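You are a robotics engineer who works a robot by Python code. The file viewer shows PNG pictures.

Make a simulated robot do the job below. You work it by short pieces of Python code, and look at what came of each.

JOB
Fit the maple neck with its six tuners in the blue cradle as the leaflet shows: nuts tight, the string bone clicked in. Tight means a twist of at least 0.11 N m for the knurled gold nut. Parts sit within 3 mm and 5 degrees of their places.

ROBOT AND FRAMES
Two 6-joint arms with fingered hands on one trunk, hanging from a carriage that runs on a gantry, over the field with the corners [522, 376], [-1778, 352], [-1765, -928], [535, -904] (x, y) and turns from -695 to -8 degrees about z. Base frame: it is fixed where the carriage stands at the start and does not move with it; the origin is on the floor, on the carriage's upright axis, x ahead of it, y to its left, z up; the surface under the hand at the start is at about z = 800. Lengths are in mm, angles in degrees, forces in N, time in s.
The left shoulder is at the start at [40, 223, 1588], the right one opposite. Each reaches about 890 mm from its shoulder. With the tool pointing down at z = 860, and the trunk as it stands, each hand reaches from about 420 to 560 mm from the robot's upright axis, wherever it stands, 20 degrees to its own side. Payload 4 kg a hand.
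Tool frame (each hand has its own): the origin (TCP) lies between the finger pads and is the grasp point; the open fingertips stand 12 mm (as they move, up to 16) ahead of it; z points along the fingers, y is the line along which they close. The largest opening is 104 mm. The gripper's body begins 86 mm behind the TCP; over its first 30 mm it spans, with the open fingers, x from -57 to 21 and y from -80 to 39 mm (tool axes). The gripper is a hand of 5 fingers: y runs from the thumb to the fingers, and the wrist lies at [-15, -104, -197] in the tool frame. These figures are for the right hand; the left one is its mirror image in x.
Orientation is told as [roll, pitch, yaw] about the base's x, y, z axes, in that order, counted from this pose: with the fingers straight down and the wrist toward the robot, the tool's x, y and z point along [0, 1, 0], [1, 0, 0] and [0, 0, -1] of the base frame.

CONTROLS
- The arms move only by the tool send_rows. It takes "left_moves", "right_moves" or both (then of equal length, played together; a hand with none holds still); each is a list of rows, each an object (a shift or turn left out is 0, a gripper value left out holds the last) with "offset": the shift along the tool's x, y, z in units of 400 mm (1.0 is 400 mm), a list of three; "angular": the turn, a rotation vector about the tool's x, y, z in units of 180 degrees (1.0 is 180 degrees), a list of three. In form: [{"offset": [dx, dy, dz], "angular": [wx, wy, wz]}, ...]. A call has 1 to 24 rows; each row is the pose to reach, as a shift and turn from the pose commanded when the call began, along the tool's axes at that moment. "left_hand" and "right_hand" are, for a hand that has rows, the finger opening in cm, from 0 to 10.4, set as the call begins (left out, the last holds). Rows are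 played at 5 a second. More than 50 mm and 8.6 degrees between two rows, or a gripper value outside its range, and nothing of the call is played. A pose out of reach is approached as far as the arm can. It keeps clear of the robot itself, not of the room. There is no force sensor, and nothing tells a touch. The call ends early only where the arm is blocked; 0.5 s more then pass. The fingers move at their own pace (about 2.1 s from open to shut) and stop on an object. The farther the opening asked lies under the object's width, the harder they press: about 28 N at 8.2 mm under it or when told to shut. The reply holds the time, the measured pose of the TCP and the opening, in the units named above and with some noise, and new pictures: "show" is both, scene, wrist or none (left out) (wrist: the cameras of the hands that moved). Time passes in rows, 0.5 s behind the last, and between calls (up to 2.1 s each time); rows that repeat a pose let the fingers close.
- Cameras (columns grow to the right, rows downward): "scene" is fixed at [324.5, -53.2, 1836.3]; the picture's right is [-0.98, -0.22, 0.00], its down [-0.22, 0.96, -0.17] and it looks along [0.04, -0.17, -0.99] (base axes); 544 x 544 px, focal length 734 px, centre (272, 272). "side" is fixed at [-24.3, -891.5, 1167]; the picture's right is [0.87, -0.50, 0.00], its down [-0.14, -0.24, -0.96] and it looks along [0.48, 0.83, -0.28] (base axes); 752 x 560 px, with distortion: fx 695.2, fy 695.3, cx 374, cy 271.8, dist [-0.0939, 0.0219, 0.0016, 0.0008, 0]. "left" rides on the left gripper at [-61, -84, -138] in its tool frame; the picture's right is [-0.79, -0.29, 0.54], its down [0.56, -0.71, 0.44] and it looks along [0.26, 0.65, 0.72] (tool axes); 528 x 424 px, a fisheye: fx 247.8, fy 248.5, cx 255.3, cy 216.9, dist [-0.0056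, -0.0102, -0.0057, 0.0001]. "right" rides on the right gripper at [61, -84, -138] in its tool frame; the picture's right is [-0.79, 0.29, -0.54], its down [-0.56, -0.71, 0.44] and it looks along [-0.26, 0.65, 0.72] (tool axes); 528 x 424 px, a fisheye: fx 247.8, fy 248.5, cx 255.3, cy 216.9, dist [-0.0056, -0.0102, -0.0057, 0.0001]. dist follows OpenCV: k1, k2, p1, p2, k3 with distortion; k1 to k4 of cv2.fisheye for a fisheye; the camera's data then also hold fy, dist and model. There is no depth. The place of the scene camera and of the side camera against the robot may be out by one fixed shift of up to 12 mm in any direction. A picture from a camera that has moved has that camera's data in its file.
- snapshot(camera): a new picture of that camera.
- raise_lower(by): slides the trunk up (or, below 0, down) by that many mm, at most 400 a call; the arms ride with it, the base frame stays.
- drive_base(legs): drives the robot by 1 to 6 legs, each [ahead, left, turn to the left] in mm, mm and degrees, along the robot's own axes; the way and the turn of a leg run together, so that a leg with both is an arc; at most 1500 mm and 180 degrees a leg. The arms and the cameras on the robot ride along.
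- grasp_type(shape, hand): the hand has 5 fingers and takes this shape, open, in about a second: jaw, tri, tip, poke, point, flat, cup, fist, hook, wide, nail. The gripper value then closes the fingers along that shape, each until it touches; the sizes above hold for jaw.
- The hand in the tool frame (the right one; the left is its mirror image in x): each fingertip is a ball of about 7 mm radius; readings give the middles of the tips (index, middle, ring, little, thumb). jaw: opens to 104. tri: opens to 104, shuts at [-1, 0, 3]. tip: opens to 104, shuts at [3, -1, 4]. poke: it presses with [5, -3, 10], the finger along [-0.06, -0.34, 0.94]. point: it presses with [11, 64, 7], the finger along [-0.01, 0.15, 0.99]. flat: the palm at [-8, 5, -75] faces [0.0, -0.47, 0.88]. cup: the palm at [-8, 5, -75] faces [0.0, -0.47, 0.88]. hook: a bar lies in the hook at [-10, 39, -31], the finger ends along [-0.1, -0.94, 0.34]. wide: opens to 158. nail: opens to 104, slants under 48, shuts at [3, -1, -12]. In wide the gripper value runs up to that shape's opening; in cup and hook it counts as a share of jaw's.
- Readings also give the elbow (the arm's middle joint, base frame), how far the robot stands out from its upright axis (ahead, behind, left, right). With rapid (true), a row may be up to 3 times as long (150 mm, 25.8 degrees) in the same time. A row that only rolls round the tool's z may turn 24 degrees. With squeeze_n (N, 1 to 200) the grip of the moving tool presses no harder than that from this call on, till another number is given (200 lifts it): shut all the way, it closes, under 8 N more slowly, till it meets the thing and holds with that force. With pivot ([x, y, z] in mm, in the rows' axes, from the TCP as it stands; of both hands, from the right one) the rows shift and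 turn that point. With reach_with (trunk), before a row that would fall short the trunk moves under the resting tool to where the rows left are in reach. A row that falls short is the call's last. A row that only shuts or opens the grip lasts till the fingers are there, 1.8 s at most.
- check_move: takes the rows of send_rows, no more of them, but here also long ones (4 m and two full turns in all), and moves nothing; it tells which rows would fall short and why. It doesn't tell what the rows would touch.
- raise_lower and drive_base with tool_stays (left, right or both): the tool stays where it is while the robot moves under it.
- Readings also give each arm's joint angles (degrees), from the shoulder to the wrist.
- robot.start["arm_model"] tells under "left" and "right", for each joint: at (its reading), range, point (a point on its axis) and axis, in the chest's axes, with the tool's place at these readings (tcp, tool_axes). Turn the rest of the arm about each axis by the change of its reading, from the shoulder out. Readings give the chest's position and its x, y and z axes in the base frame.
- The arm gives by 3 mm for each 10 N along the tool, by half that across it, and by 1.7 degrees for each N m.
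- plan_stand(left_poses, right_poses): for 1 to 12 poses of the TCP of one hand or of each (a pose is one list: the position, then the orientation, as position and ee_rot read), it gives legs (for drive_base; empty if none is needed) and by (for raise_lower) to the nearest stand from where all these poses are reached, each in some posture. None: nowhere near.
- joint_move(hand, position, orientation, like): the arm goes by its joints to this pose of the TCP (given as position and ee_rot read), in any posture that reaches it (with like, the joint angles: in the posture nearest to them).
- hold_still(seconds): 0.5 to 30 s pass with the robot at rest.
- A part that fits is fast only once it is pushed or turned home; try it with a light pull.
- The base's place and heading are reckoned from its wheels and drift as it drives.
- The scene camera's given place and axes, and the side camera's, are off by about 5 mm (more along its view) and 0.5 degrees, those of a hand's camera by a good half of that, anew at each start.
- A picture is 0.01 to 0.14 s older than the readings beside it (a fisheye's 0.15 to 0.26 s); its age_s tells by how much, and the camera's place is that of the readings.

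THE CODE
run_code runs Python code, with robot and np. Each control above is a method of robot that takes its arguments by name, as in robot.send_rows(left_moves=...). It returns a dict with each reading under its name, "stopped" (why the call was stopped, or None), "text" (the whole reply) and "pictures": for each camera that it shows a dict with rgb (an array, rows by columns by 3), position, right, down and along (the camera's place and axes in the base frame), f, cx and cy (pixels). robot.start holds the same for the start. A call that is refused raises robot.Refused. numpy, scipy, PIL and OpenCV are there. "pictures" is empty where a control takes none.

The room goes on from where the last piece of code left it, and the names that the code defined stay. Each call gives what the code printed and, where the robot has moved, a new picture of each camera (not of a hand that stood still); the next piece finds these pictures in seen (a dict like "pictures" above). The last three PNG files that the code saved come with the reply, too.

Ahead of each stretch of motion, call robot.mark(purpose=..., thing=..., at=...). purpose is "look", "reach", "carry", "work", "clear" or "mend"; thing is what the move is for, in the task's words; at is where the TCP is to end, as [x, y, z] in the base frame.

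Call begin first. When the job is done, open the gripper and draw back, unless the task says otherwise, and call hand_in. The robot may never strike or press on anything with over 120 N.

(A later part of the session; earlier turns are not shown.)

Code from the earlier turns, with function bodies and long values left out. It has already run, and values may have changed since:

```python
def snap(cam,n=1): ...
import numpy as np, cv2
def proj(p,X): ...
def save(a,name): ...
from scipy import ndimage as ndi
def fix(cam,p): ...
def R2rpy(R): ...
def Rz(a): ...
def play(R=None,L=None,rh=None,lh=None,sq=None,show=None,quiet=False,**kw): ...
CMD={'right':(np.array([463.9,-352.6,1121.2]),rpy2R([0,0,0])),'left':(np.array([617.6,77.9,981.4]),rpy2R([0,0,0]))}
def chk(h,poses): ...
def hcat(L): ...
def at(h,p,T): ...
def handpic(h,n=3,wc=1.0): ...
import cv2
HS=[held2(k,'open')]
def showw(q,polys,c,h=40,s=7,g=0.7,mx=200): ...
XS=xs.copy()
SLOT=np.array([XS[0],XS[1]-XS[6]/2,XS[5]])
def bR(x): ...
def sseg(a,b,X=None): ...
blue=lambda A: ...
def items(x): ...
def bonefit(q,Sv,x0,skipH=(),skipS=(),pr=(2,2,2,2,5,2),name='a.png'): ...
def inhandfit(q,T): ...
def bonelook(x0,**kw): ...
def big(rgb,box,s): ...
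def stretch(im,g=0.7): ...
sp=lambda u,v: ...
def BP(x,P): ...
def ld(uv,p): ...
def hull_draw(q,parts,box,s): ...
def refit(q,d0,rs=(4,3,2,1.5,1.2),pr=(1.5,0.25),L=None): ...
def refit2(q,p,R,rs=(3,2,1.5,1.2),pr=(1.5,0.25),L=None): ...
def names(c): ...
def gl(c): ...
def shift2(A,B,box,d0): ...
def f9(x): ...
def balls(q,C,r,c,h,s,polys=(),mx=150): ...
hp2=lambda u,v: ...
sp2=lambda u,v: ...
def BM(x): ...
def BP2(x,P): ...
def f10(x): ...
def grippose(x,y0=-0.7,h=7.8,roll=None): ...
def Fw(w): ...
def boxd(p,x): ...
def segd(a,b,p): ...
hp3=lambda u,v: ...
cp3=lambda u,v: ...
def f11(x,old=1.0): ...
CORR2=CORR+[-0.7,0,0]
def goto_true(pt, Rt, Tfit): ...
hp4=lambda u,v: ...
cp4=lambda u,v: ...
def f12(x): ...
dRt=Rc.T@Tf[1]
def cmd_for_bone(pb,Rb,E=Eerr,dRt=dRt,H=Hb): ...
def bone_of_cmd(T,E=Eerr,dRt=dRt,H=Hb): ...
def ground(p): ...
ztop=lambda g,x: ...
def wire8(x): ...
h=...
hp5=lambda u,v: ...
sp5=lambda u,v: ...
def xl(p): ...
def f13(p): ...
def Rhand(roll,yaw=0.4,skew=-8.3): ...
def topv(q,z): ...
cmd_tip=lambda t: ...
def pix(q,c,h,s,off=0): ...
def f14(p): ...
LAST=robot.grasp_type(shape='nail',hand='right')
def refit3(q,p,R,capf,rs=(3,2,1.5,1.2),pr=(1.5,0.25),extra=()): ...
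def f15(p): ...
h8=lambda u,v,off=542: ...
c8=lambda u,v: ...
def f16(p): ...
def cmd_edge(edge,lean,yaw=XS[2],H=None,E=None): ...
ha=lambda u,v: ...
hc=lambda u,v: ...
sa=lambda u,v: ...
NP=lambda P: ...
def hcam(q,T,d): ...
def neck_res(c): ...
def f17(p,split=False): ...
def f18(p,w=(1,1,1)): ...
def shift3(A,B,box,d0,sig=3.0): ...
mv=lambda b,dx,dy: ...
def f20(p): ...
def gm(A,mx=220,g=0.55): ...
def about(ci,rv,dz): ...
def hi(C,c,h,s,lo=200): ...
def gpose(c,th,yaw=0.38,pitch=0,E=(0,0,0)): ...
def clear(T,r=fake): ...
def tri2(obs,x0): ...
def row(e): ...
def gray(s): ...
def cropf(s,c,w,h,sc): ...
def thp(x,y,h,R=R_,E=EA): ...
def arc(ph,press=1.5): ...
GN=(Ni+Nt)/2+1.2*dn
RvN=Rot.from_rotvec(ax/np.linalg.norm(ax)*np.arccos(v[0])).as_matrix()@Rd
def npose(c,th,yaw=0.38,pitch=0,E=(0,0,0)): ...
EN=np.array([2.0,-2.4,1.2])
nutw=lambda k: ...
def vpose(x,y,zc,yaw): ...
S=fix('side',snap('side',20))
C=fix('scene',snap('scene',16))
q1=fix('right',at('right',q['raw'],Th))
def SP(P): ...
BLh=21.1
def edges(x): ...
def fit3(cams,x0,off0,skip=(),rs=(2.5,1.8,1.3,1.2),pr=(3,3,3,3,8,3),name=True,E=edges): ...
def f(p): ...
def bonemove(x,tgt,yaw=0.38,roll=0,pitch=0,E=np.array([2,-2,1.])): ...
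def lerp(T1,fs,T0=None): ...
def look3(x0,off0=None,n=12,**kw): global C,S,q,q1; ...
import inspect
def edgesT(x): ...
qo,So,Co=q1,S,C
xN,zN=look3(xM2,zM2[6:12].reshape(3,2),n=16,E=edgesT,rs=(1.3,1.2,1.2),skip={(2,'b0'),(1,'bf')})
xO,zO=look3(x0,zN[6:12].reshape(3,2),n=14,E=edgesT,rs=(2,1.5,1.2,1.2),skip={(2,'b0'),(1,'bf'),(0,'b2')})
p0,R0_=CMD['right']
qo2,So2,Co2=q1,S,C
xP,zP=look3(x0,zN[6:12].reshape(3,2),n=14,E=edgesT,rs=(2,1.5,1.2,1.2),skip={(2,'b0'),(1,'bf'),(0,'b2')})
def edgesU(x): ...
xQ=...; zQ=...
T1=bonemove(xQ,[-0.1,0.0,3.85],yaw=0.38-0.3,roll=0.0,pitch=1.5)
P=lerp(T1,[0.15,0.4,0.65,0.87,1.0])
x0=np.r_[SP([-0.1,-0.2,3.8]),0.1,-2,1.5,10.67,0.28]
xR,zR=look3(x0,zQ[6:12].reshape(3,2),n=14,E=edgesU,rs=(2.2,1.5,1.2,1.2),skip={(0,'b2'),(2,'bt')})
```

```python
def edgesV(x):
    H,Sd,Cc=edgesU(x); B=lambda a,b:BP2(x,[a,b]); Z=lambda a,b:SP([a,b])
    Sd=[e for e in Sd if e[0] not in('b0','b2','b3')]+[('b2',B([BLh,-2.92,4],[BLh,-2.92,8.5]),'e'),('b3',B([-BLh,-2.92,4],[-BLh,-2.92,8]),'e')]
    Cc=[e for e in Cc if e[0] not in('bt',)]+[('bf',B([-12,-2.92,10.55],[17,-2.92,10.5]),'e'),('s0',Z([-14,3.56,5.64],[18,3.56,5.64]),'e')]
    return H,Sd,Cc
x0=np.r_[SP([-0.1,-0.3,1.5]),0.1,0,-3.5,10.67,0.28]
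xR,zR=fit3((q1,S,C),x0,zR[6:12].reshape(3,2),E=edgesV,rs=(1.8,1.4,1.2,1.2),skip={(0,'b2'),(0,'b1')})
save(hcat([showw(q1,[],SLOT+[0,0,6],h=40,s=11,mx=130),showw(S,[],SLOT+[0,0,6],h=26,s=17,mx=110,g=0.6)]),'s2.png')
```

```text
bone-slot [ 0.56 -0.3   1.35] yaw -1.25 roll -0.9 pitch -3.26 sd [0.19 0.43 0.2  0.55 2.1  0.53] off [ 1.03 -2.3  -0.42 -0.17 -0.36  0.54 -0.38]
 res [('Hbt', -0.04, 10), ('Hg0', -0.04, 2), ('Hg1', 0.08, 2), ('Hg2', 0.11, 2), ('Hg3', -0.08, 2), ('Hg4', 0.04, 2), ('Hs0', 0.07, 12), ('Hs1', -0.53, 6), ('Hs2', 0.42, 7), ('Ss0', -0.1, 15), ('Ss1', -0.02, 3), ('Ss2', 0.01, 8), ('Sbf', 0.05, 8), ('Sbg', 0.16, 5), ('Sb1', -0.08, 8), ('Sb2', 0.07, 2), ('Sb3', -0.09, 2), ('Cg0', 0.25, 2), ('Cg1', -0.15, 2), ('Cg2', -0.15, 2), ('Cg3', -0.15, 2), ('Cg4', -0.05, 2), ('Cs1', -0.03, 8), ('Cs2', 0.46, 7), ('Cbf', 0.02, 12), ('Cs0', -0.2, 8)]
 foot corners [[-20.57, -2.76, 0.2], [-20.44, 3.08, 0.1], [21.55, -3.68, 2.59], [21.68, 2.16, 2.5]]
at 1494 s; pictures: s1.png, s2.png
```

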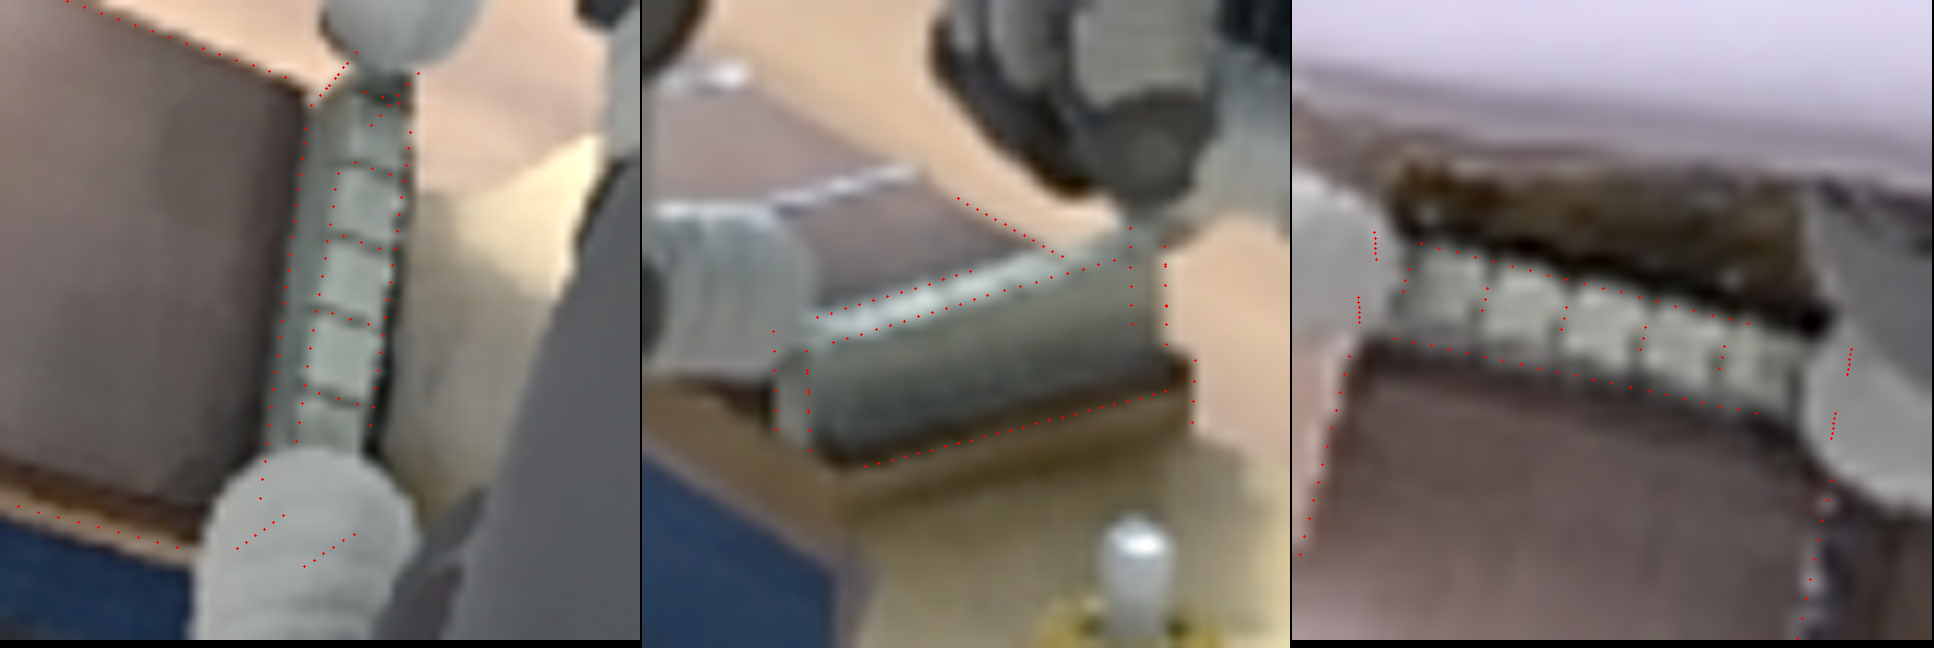

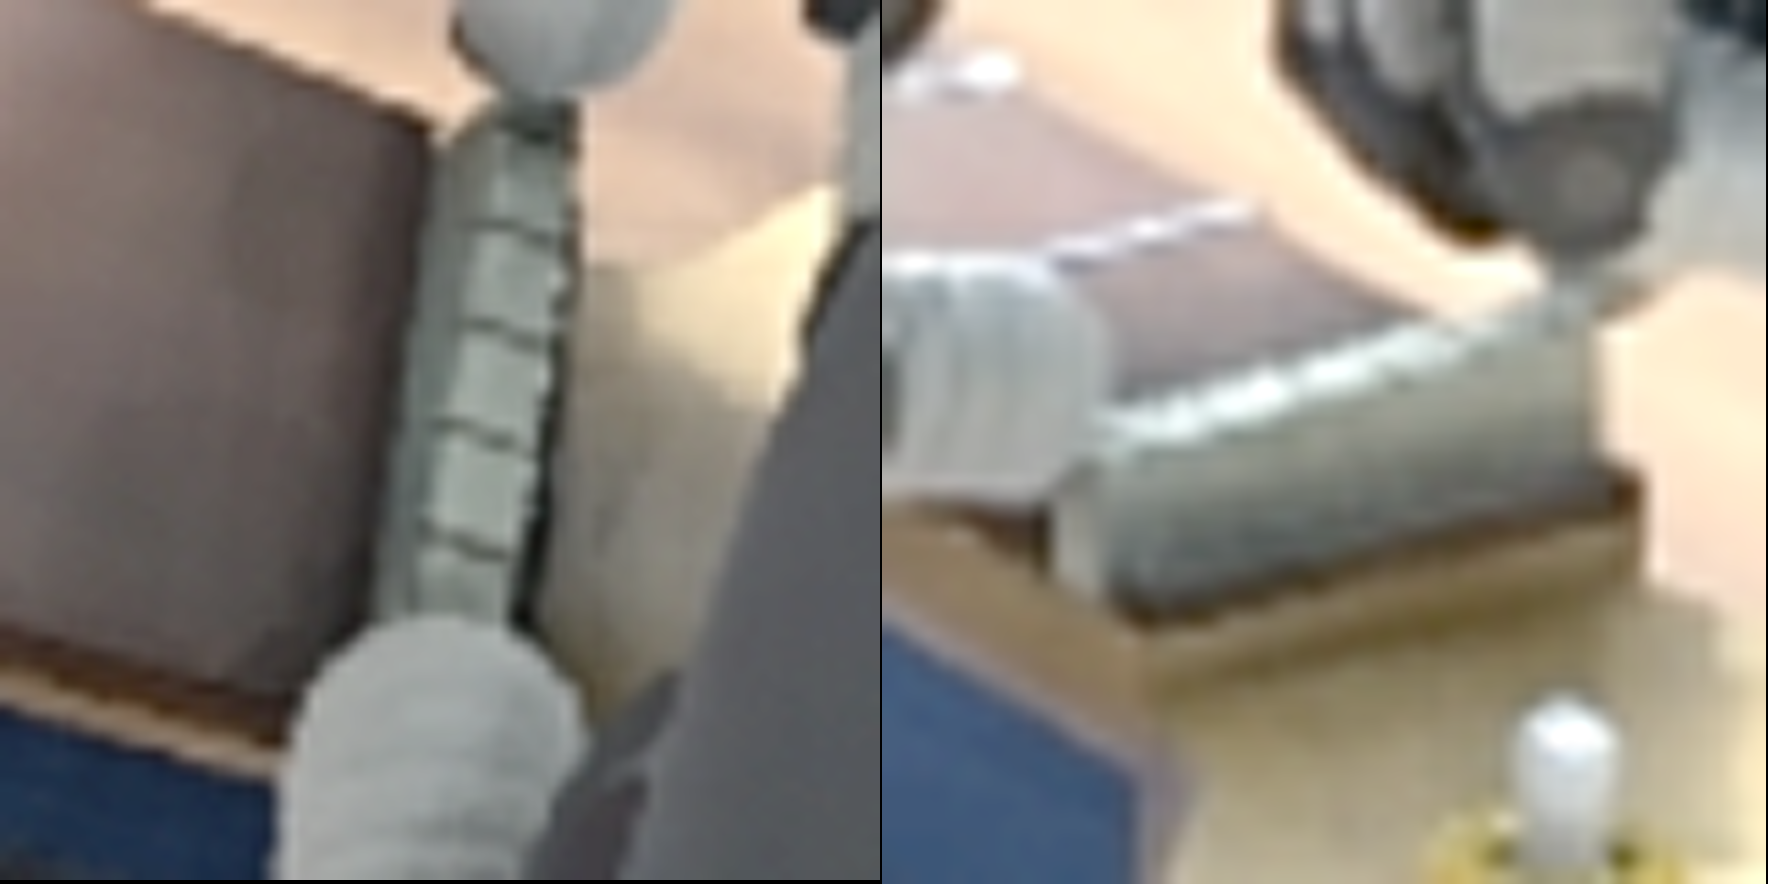

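```python
print(type(HS),len(HS)); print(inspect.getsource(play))
h=HS[-1] if isinstance(HS,list) else None
print(str(h)[:300])
cand=[k for k,v in globals().items() if isinstance(v,list) and len(v)>20 and isinstance(v[-1],dict)]
print(cand)
```

```text
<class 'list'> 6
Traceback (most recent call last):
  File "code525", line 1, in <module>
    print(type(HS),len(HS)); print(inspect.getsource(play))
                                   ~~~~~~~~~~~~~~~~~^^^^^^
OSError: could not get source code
at 1494 s; pictures: none, as the robot has not moved
```

```python
found={}
def walk(v,d=0):
    if isinstance(v,dict):
        if v.get('right_shape')=='nail' and 'right_fingertips' in v: found[v.get('clock')]=(v['right_gripper_width'],v['right_fingertips'][0],v['right_fingertips'][4])
        elif d<2:
            for a in v.values(): walk(a,d+1)
    elif isinstance(v,(list,tuple)) and d<3 and len(v)<5000:
        for a in v:
            if isinstance(a,(dict,list,tuple)): walk(a,d+1)
for k,v in list(globals().items()):
    if k!='found' and not k.startswith('__'): walk(v)
print(len(found))
for k,v in sorted(found.items(),key=lambda a:a[1][0])[:60]: print(k,v)
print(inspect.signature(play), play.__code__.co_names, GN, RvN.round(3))
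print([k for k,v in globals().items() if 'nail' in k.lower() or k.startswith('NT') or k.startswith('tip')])
```

```text
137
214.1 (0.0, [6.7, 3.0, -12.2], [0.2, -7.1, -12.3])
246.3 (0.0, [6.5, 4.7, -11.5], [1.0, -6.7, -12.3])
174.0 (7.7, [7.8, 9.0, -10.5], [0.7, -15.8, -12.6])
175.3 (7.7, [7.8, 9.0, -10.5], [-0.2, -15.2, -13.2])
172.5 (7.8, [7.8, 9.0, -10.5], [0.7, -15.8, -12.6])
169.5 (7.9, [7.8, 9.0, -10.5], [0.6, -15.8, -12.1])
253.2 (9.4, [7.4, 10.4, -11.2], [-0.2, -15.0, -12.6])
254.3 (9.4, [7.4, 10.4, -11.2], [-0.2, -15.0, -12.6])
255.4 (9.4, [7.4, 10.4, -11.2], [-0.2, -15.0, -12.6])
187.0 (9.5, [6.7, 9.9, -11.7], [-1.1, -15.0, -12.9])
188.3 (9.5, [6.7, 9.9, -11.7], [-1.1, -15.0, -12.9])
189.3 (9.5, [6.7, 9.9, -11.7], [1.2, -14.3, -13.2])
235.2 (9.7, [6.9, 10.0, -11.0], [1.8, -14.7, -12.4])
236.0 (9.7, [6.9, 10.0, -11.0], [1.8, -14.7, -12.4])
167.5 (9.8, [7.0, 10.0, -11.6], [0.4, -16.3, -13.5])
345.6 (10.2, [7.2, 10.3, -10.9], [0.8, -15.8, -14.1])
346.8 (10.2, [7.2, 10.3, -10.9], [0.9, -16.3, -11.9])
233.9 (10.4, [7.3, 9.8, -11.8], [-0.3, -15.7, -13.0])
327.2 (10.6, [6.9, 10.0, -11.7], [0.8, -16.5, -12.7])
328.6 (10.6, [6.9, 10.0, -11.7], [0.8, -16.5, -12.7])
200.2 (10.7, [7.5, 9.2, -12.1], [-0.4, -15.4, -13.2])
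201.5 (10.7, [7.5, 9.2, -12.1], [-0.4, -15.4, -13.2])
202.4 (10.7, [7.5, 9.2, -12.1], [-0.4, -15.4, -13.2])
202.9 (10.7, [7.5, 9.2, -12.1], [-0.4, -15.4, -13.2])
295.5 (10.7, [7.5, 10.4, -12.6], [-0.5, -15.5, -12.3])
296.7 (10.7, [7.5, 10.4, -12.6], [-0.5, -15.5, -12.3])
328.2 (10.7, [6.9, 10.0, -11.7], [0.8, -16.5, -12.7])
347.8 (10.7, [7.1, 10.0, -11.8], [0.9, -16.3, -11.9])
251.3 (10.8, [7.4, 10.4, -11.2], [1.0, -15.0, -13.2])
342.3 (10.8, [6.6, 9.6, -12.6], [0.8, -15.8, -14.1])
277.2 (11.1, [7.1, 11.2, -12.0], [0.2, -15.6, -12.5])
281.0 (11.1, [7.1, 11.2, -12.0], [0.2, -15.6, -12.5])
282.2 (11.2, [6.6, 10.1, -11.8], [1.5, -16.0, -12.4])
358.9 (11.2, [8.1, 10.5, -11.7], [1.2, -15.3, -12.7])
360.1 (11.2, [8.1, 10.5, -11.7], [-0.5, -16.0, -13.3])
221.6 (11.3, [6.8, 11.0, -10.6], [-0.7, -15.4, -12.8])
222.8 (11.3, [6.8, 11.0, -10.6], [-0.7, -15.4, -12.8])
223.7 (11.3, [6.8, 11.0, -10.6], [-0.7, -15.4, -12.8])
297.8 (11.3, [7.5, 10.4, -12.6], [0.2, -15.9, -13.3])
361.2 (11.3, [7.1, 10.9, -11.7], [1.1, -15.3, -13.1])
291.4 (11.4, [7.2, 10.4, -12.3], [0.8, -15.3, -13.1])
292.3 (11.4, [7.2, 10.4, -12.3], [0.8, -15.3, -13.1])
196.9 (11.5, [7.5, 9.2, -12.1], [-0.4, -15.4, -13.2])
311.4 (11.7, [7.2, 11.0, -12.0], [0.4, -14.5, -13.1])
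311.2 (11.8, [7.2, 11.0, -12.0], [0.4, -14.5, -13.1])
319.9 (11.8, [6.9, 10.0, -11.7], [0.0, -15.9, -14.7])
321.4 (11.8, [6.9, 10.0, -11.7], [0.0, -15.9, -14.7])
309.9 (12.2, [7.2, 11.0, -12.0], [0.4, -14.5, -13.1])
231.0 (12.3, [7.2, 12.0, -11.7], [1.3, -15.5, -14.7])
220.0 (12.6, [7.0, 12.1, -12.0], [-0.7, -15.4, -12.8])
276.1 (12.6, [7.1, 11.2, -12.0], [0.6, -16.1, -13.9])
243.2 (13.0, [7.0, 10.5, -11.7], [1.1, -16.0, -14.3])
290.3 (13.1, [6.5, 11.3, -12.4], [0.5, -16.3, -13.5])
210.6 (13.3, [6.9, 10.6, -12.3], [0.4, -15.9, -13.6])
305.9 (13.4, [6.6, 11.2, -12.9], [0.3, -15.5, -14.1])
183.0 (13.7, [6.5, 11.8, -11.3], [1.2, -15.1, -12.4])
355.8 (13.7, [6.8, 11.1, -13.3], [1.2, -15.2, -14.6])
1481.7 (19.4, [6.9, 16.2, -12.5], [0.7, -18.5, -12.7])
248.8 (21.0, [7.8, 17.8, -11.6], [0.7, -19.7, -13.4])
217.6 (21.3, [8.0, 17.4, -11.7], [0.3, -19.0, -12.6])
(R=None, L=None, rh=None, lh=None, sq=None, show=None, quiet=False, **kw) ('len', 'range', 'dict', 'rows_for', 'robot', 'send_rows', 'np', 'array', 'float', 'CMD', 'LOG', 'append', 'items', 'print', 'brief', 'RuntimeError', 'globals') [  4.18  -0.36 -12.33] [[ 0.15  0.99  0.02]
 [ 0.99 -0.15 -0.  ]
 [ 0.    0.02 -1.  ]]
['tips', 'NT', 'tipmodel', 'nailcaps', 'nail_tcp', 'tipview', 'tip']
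at 1494 s; pictures: none, as the robot has not moved
```

```python
Tv=vpose(0.3,-0.5,849.3,0.38)
print(Tv[0],R2rpy(Tv[1]),CMD['right'][0])
p0,R0_=CMD['right']
pinch=lambda T:((T[0]+EN+T[1]@GN-SLOT)@Rz(XS[2])).round(2)
print(pinch(CMD['right']),pinch(Tv))
P=[(p0,R0_),(p0,R0_),(p0+[0,0,0.8],R0_)]+lerp(Tv,[0.2,0.5,0.8,1.0],T0=(p0+[0,0,2.5],R0_))
print(chk('right',P))
robot.mark(purpose='work',thing='string bone',at=[float(v) for v in Tv[0]])
play(R=P,rh=46,quiet=True)
print(LAST['clock'],LAST['right_position'],LAST['right_gripper_width'],LAST['right_fingertips'])
x0=np.r_[SP([0.5,-0.2,0.6]),0.1,0,-1.5,10.67,0.28]
xS,zS=look3(x0,zN[6:12].reshape(3,2),n=14,E=edgesV,rs=(2.2,1.5,1.2,1.2),skip={(0,'b2'),(0,'b1'),(2,'bf')})
```

```text
[ 419.92 -278.19  849.3 ] [ 0.08 -1.07 -8.44] [ 420.97 -273.41  843.32]
[ 0.59  1.91 16.57] [ 0.29 -0.9  22.08]
every row is in reach
1496.6 [421.8, -280.0, 850.2] 44.2 [[9.2, 29.0, -11.6], [-9.7, -3.9, -46.6], [-26.0, -7.4, -55.9], [-42.2, -10.7, -62.9], [-0.8, -30.8, -13.1]]
bone-slot [ 0.53 -0.32  1.29] yaw 0.11 roll -1.2 pitch 1.42 sd [0.18 0.43 0.19 0.61 2.   0.57] off [-0.06 -1.78 -0.48 -0.12 -0.14 -0.74  1.25]
 res [('Hbt', -0.04, 10), ('Hg0', 0.16, 2), ('Hg1', 0.06, 2), ('Hg2', -0.14, 2), ('Hg3', 0.01, 2), ('Hg4', -0.04, 2), ('Hs0', 0.01, 14), ('Hs1', 0.25, 13), ('Hs2', -0.33, 12), ('Ss0', -0.08, 15), ('Ss1', 0.02, 3), ('Ss2', -0.04, 8), ('Sbf', -0.01, 8), ('Sbg', 0.17, 4), ('Sb1', -0.11, 8), ('Sb2', 0.08, 2), ('Sb3', 0.02, 1), ('Cg0', -0.12, 2), ('Cg1', -0.02, 2), ('Cg2', -0.07, 2), ('Cg3', 0.03, 2), ('Cg4', 0.03, 2), ('Cs1', 0.03, 8), ('Cs2', 0.19, 7), ('Cs0', -0.09, 10)]
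 foot corners [[-20.56, -3.28, 1.88], [-20.57, 2.56, 1.75], [21.63, -3.19, 0.83], [21.62, 2.65, 0.7]]
at 1497 s; pictures: scene, right, side, s0.png, s1.png
```

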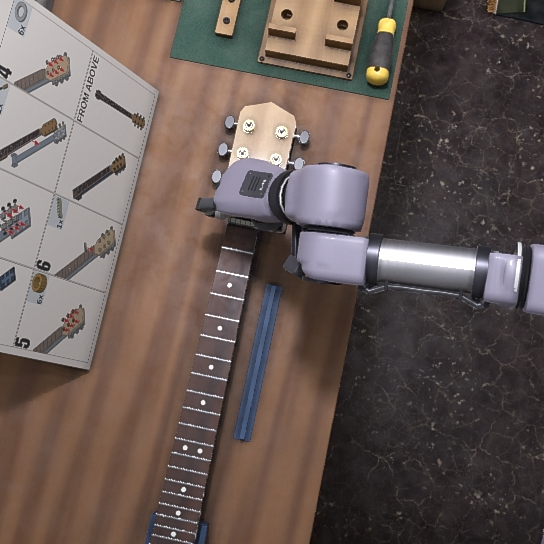

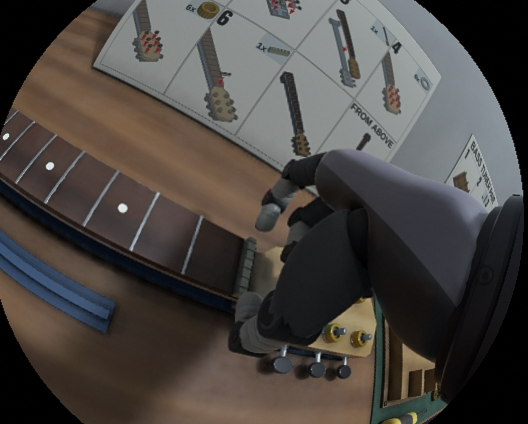

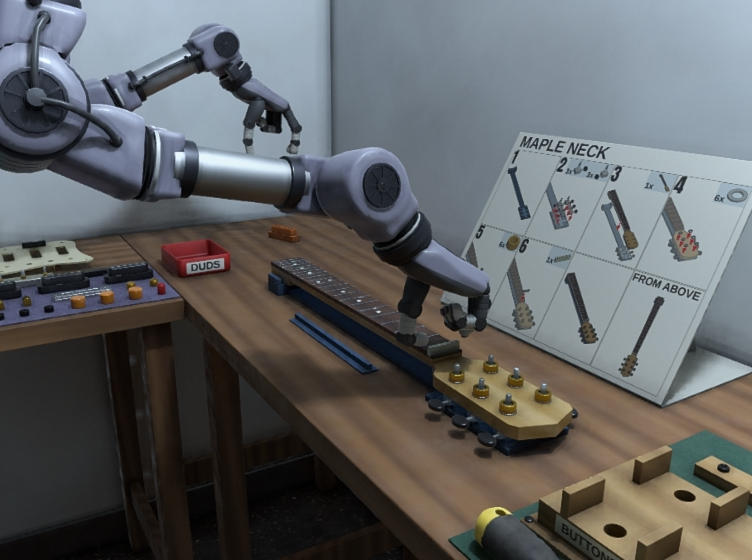

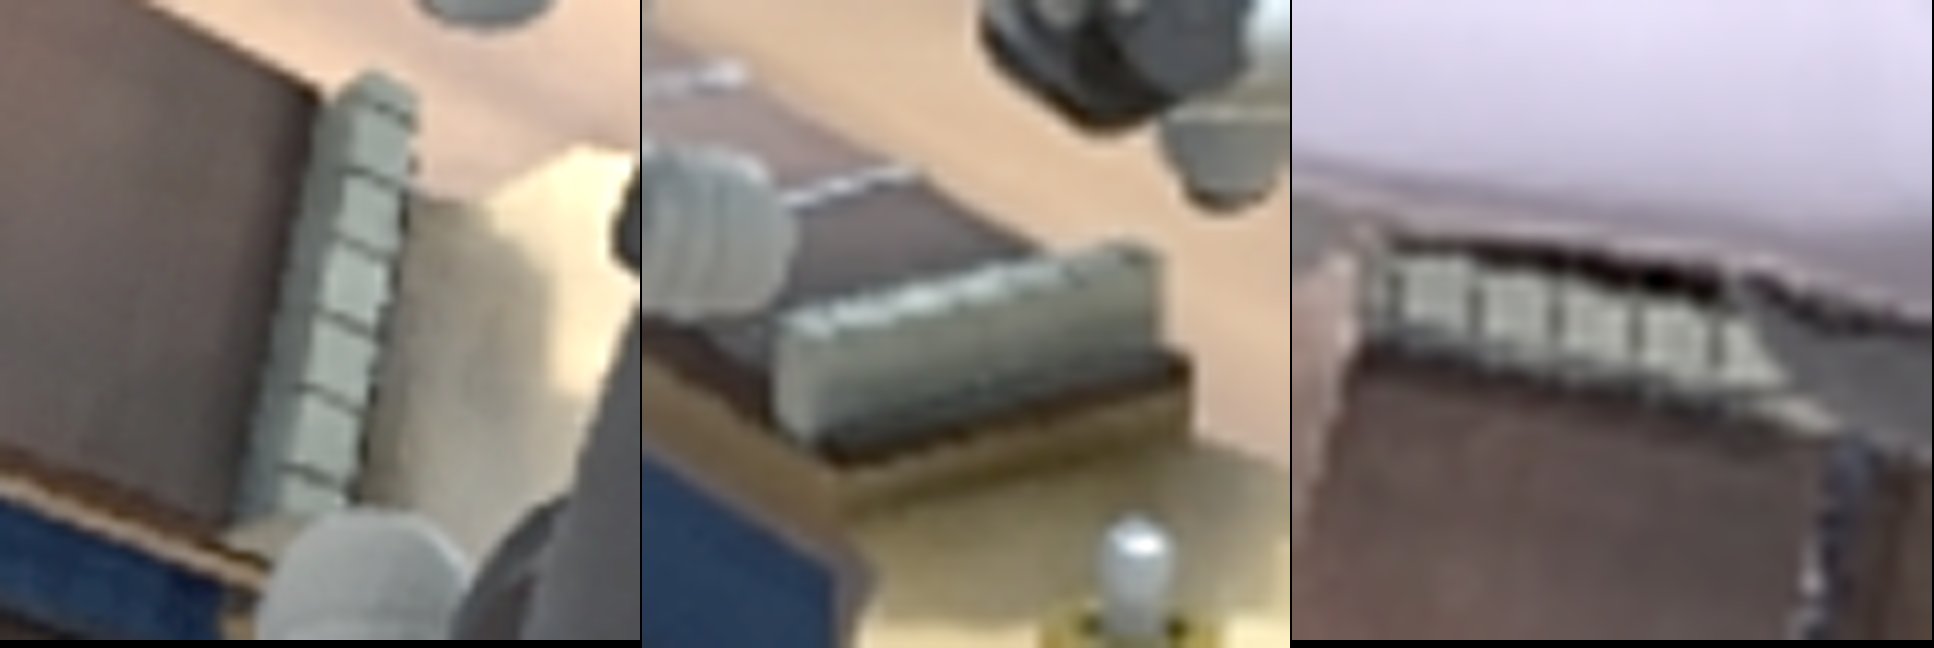

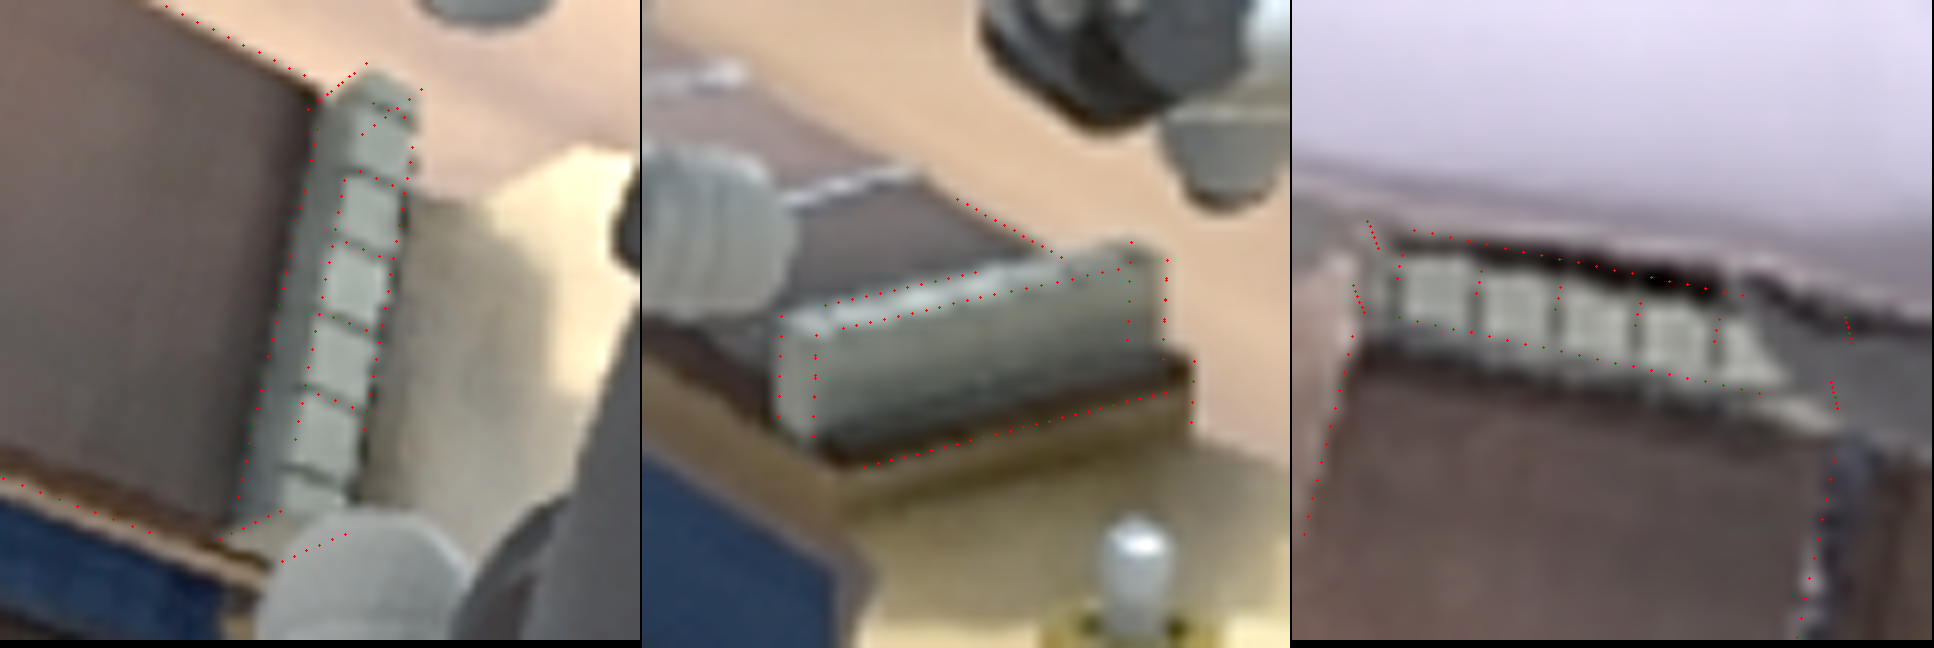

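```python
def tipsnow(E=EN):
    ft=np.array(LAST['right_fingertips']); return CMD['right'][0]+E+(ft[[0,4]]+np.array([[-1,1,-1],[-1,-.5,-.5]]))@CMD['right'][1].T
tp=tipsnow(); print(((tp-SLOT)@Rz(XS[2])).round(2))
def balls2(q,tp,c,h,s,polys=(),mx=150):
    a=showw(q,list(polys),c,h=h,s=s,mx=mx); u=np.round(proj(q,np.array([c]))[0]).astype(int); b0=np.array([max(u[0]-h,0),max(u[1]-h,0)])
    for c_,r in zip(tp,(7.0,8.6)):
        d=c_-np.array(q['position']); d/=np.linalg.norm(d); e1=np.cross(d,[0,0,1.]); e1/=np.linalg.norm(e1); e2=np.cross(d,e1)
        th=np.linspace(0,2*np.pi,40); uv=(proj(q,np.vstack([c_+r*(np.outer(np.cos(th),e1)+np.outer(np.sin(th),e2)),c_]))-b0+0.5)*s-0.5
        for p_ in uv: cv2.circle(a,(int(round(p_[0])),int(round(p_[1]))),1,(255,255,0),-1)
    return a
save(hcat([balls2(q1,tp,SLOT+[0,0,18],66,6,wire8(xS),mx=130),balls2(S,tp,SLOT+[0,0,14],36,11,wire8(xS))]),'s2.png')
```

```text
[[ 30.9   -1.59  22.92]
 [-31.21  -2.07  22.76]]
at 1497 s; pictures: s2.png
```

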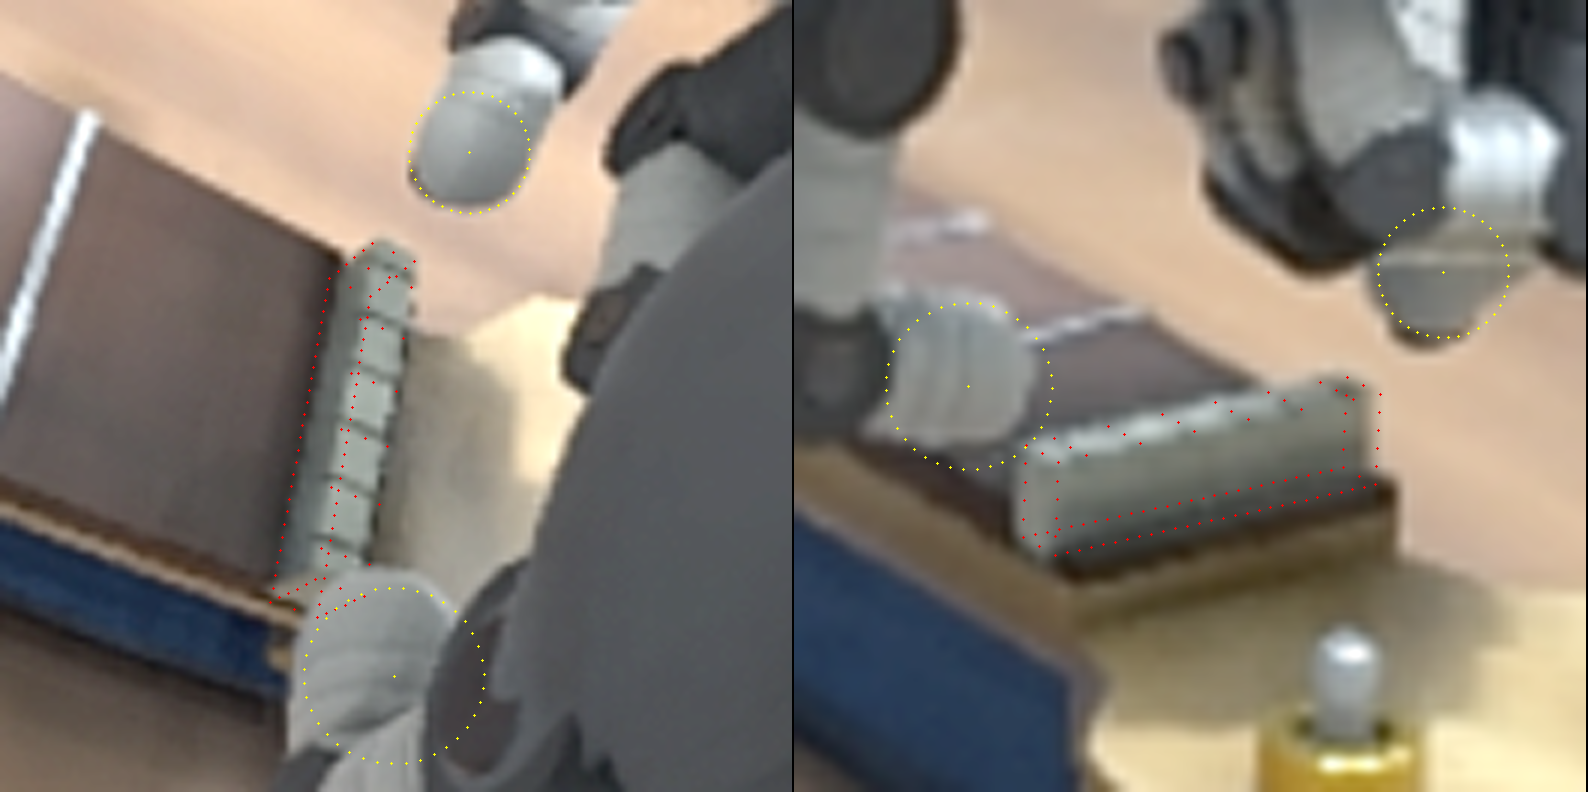

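```python
yP=0.2
P=[vpose(0.4,yP,z,0.38) for z in (849.3,849.3,849.0,848.5,847.5,846,844.5,843,841.8,841)]
robot.mark(purpose='work',thing='string bone',at=[float(v) for v in P[-1][0]])
play(R=P,rh=18,sq=200,quiet=True)
print(LAST['clock'],LAST['right_position'],LAST['right_ee_rot'],LAST['right_gripper_width'],LAST['right_fingertips'],LAST['stopped'])
Sb,qb,Cb=S,q1,C
S=fix('side',snap('side',14)); q=handpic('right',14); C=fix('scene',snap('scene',14))
Tt=(CMD['right'][0]+EN,CMD['right'][1]); Th=(Tt[0]-Tt[1]@CORR2,Tt[1]@dRt); q1=fix('right',at('right',q['raw'],Th))
save(hcat([showw(q1,[],SLOT+[0,0,9],h=40,s=8,mx=130),showw(S,[],SLOT+[0,0,7],h=27,s=12,mx=150),showw(Sb,[],SLOT+[0,0,7],h=27,s=12,mx=150)]),'s0.png')
```

```text
1500.2 [421.2, -278.8, 844.6] [-0.1, -1.0, -8.4] 19.1 [[7.0, 15.2, -12.6], [-9.7, -3.9, -46.6], [-26.8, -7.1, -55.1], [-42.2, -10.7, -62.9], [1.4, -17.5, -14.5]] None
at 1500 s; pictures: scene, right, side, s0.png
```

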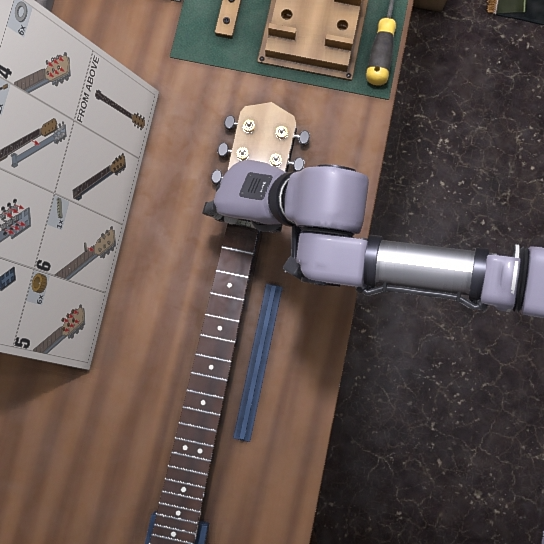

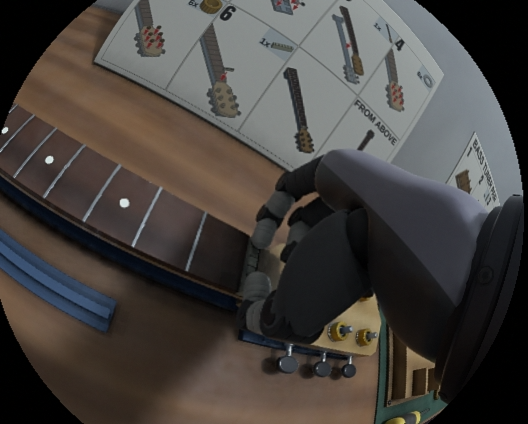

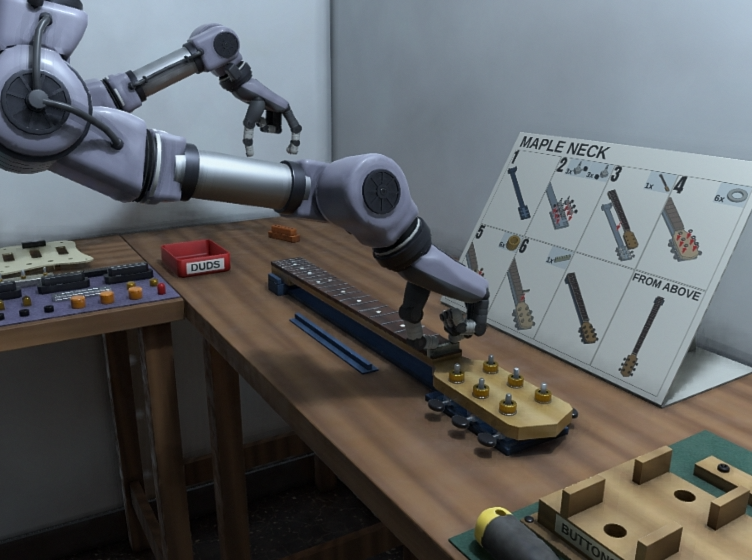

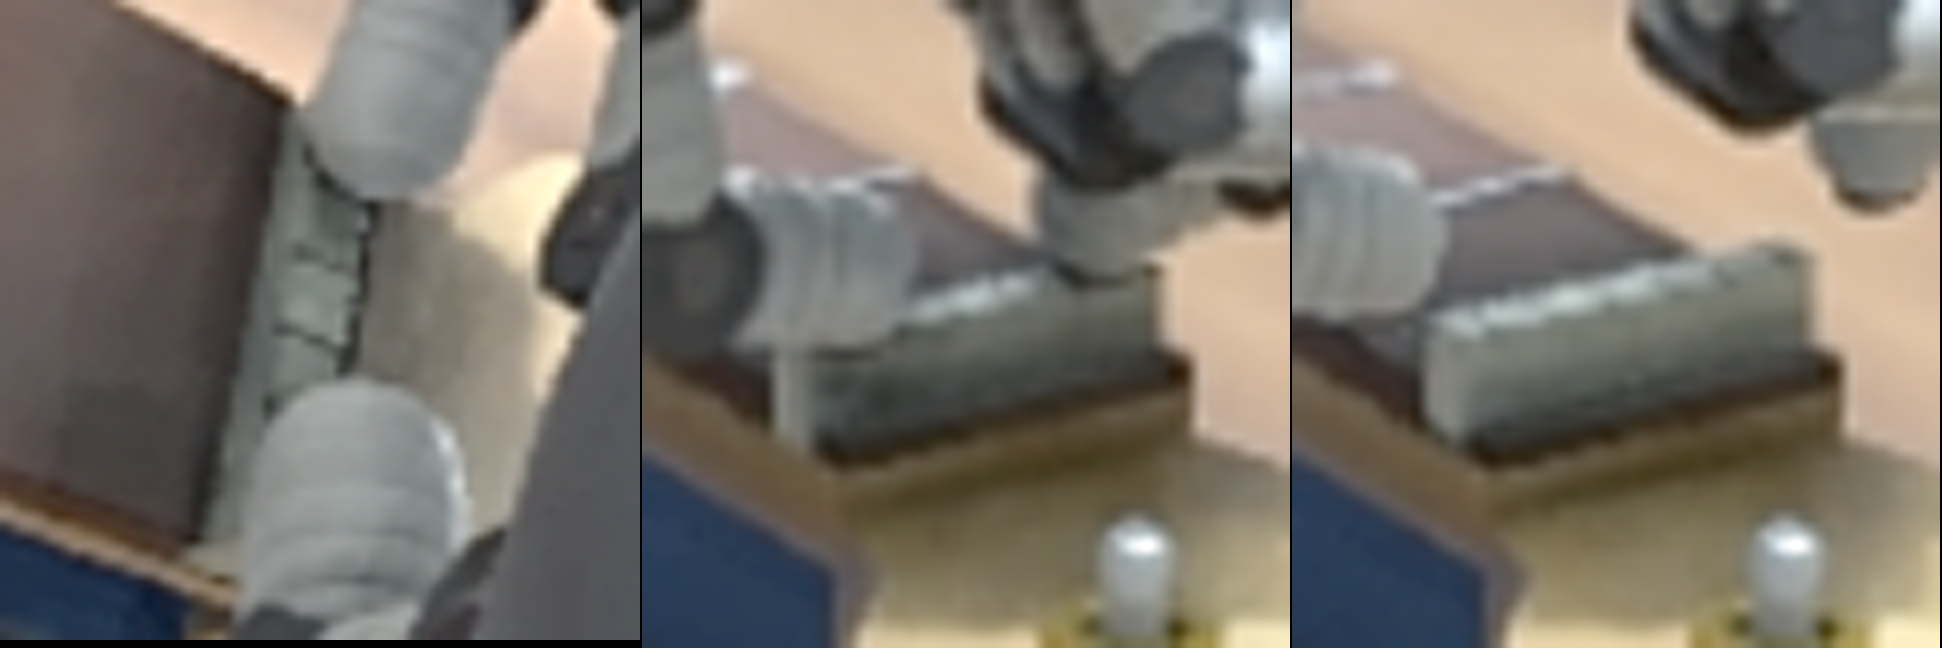

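```python
def topprof(cam,xs=np.linspace(-6,5,9),zs=np.arange(7,17,0.05),y=0):
    A=cam['rgb'].astype(float).sum(-1); o=[]
    for x_ in xs:
        uv=proj(cam,SP(np.c_[np.full(len(zs),x_),np.full(len(zs),y),zs]))+[-0.42,-0.12]
        o.append(ndi.map_coordinates(A,[uv[:,1],uv[:,0]],order=3))
    return zs,np.mean(o,0)
def topz(cam,**kw):
    zs,v=topprof(cam,**kw); g=np.gradient(v); i=g.argmin(); return round(zs[v.argmax()],2),round(zs[i],2),round(v.max())
print('before',topz(Sb),'now',topz(S))
def pressshow(ref):
    global S,q,C,q1
    S=fix('side',snap('side',14)); q=handpic('right',14); C=fix('scene',snap('scene',14))
    Tt=(CMD['right'][0]+EN,CMD['right'][1]); Th=(Tt[0]-Tt[1]@CORR2,Tt[1]@dRt); q1=fix('right',at('right',q['raw'],Th))
    save(hcat([showw(q1,[],SLOT+[0,0,9],h=40,s=8,mx=130),showw(S,[],SLOT+[0,0,7],h=27,s=12,mx=150),showw(ref,[],SLOT+[0,0,7],h=27,s=12,mx=150)]),'s0.png')
    print('top before',topz(ref),'now',topz(S))
S9=S
```

```text
before (np.float64(11.95), np.float64(13.3), 287) now (np.float64(10.75), np.float64(12.05), 250)
at 1500 s; pictures: none, as the robot has not moved
```

```python
P=[vpose(0.4,yP,z,0.38) for z in (839.8,838.5,837.4)]
robot.mark(purpose='work',thing='string bone',at=[float(v) for v in P[-1][0]])
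play(R=P,quiet=True)
print(LAST['clock'],LAST['right_position'],LAST['right_ee_rot'],LAST['right_gripper_width'],LAST['right_fingertips'],LAST['stopped'])
pressshow(S9); S20=S
```

```text
1501.2 [421.6, -279.0, 844.5] [0.1, -1.1, -8.5] 19.2 [[7.0, 15.2, -12.6], [-9.7, -3.9, -46.6], [-26.8, -7.1, -55.1], [-42.2, -10.7, -62.9], [0.8, -17.3, -13.0]] None
top before (np.float64(10.75), np.float64(12.05), 250) now (np.float64(10.65), np.float64(11.95), 248)
at 1501 s; pictures: scene, side, s0.png
```

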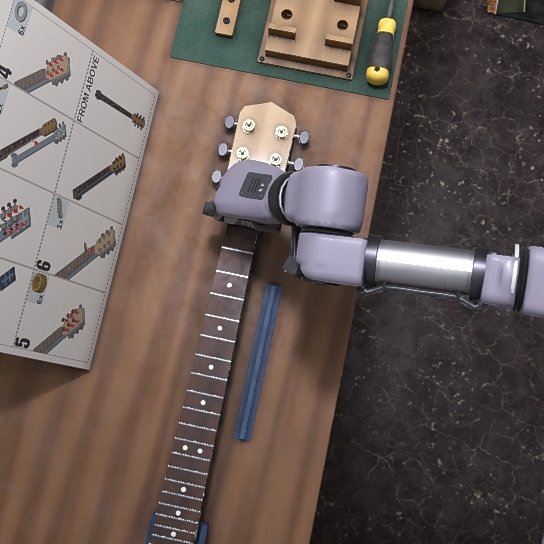

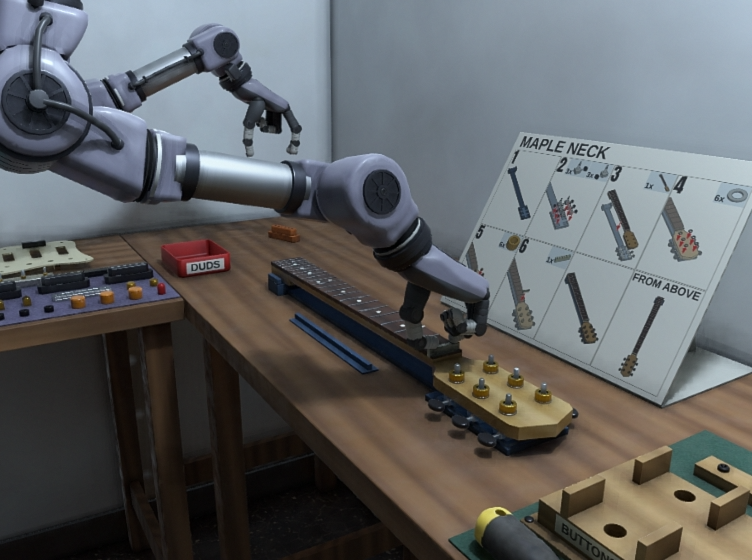

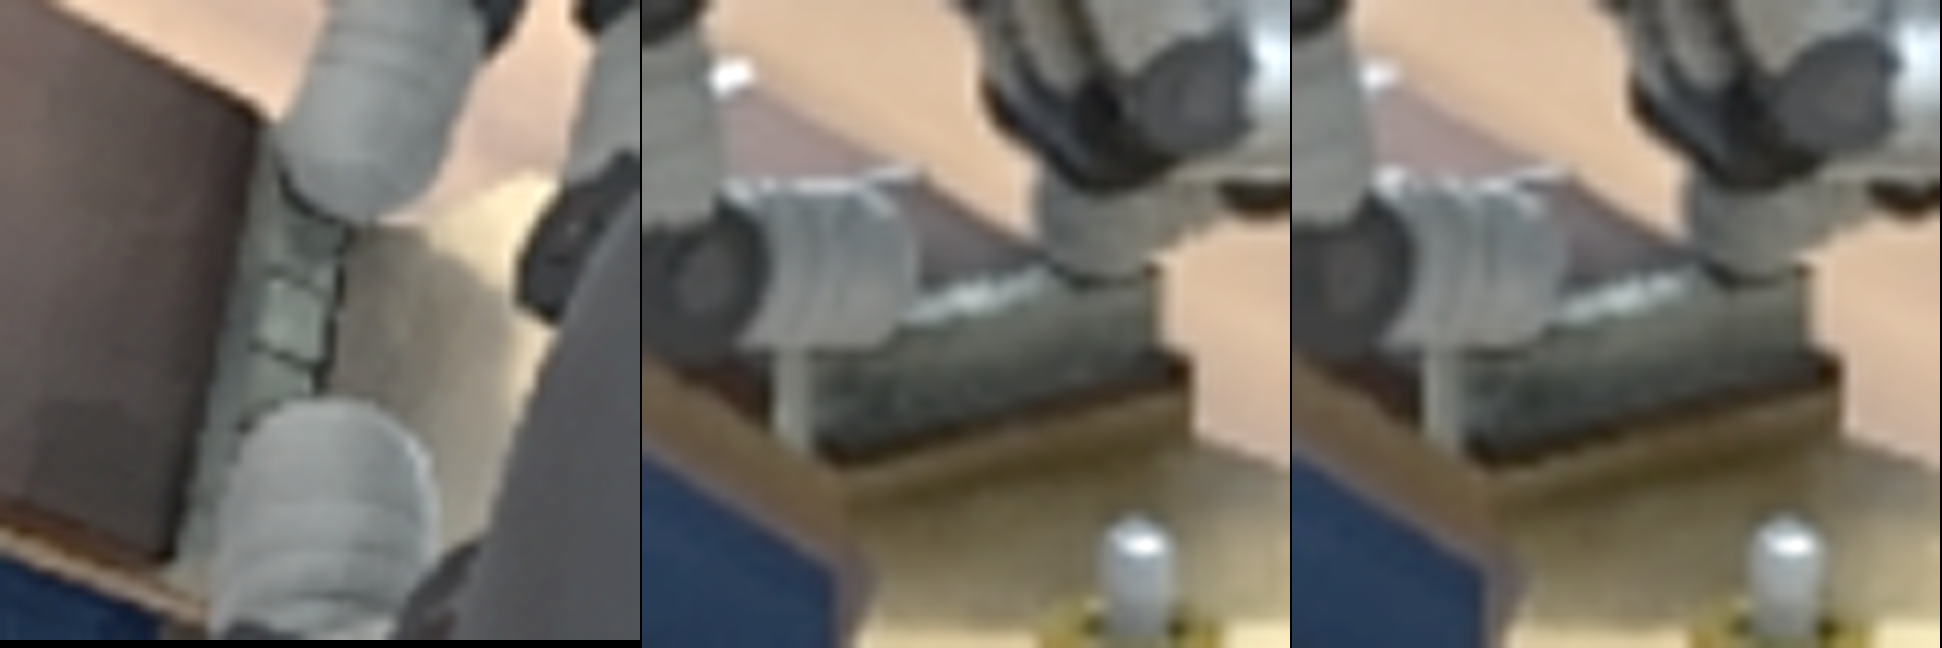

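```python
P=[vpose(0.4,yP,z,0.38) for z in (840,843,846,848.5)]
robot.mark(purpose='work',thing='string bone',at=[float(v) for v in P[-1][0]])
play(R=P,quiet=True)
print(LAST['clock'],LAST['right_position'],LAST['right_ee_rot'],LAST['right_gripper_width'],LAST['stopped'])
pressshow(Sb); Sup=S
```

```text
1502.4 [422.2, -278.5, 849.7] [0.0, -1.0, -8.5] 17.3 None
top before (np.float64(11.95), np.float64(13.3), 287) now (np.float64(10.55), np.float64(12.05), 222)
at 1502 s; pictures: scene, right, side, s0.png
```

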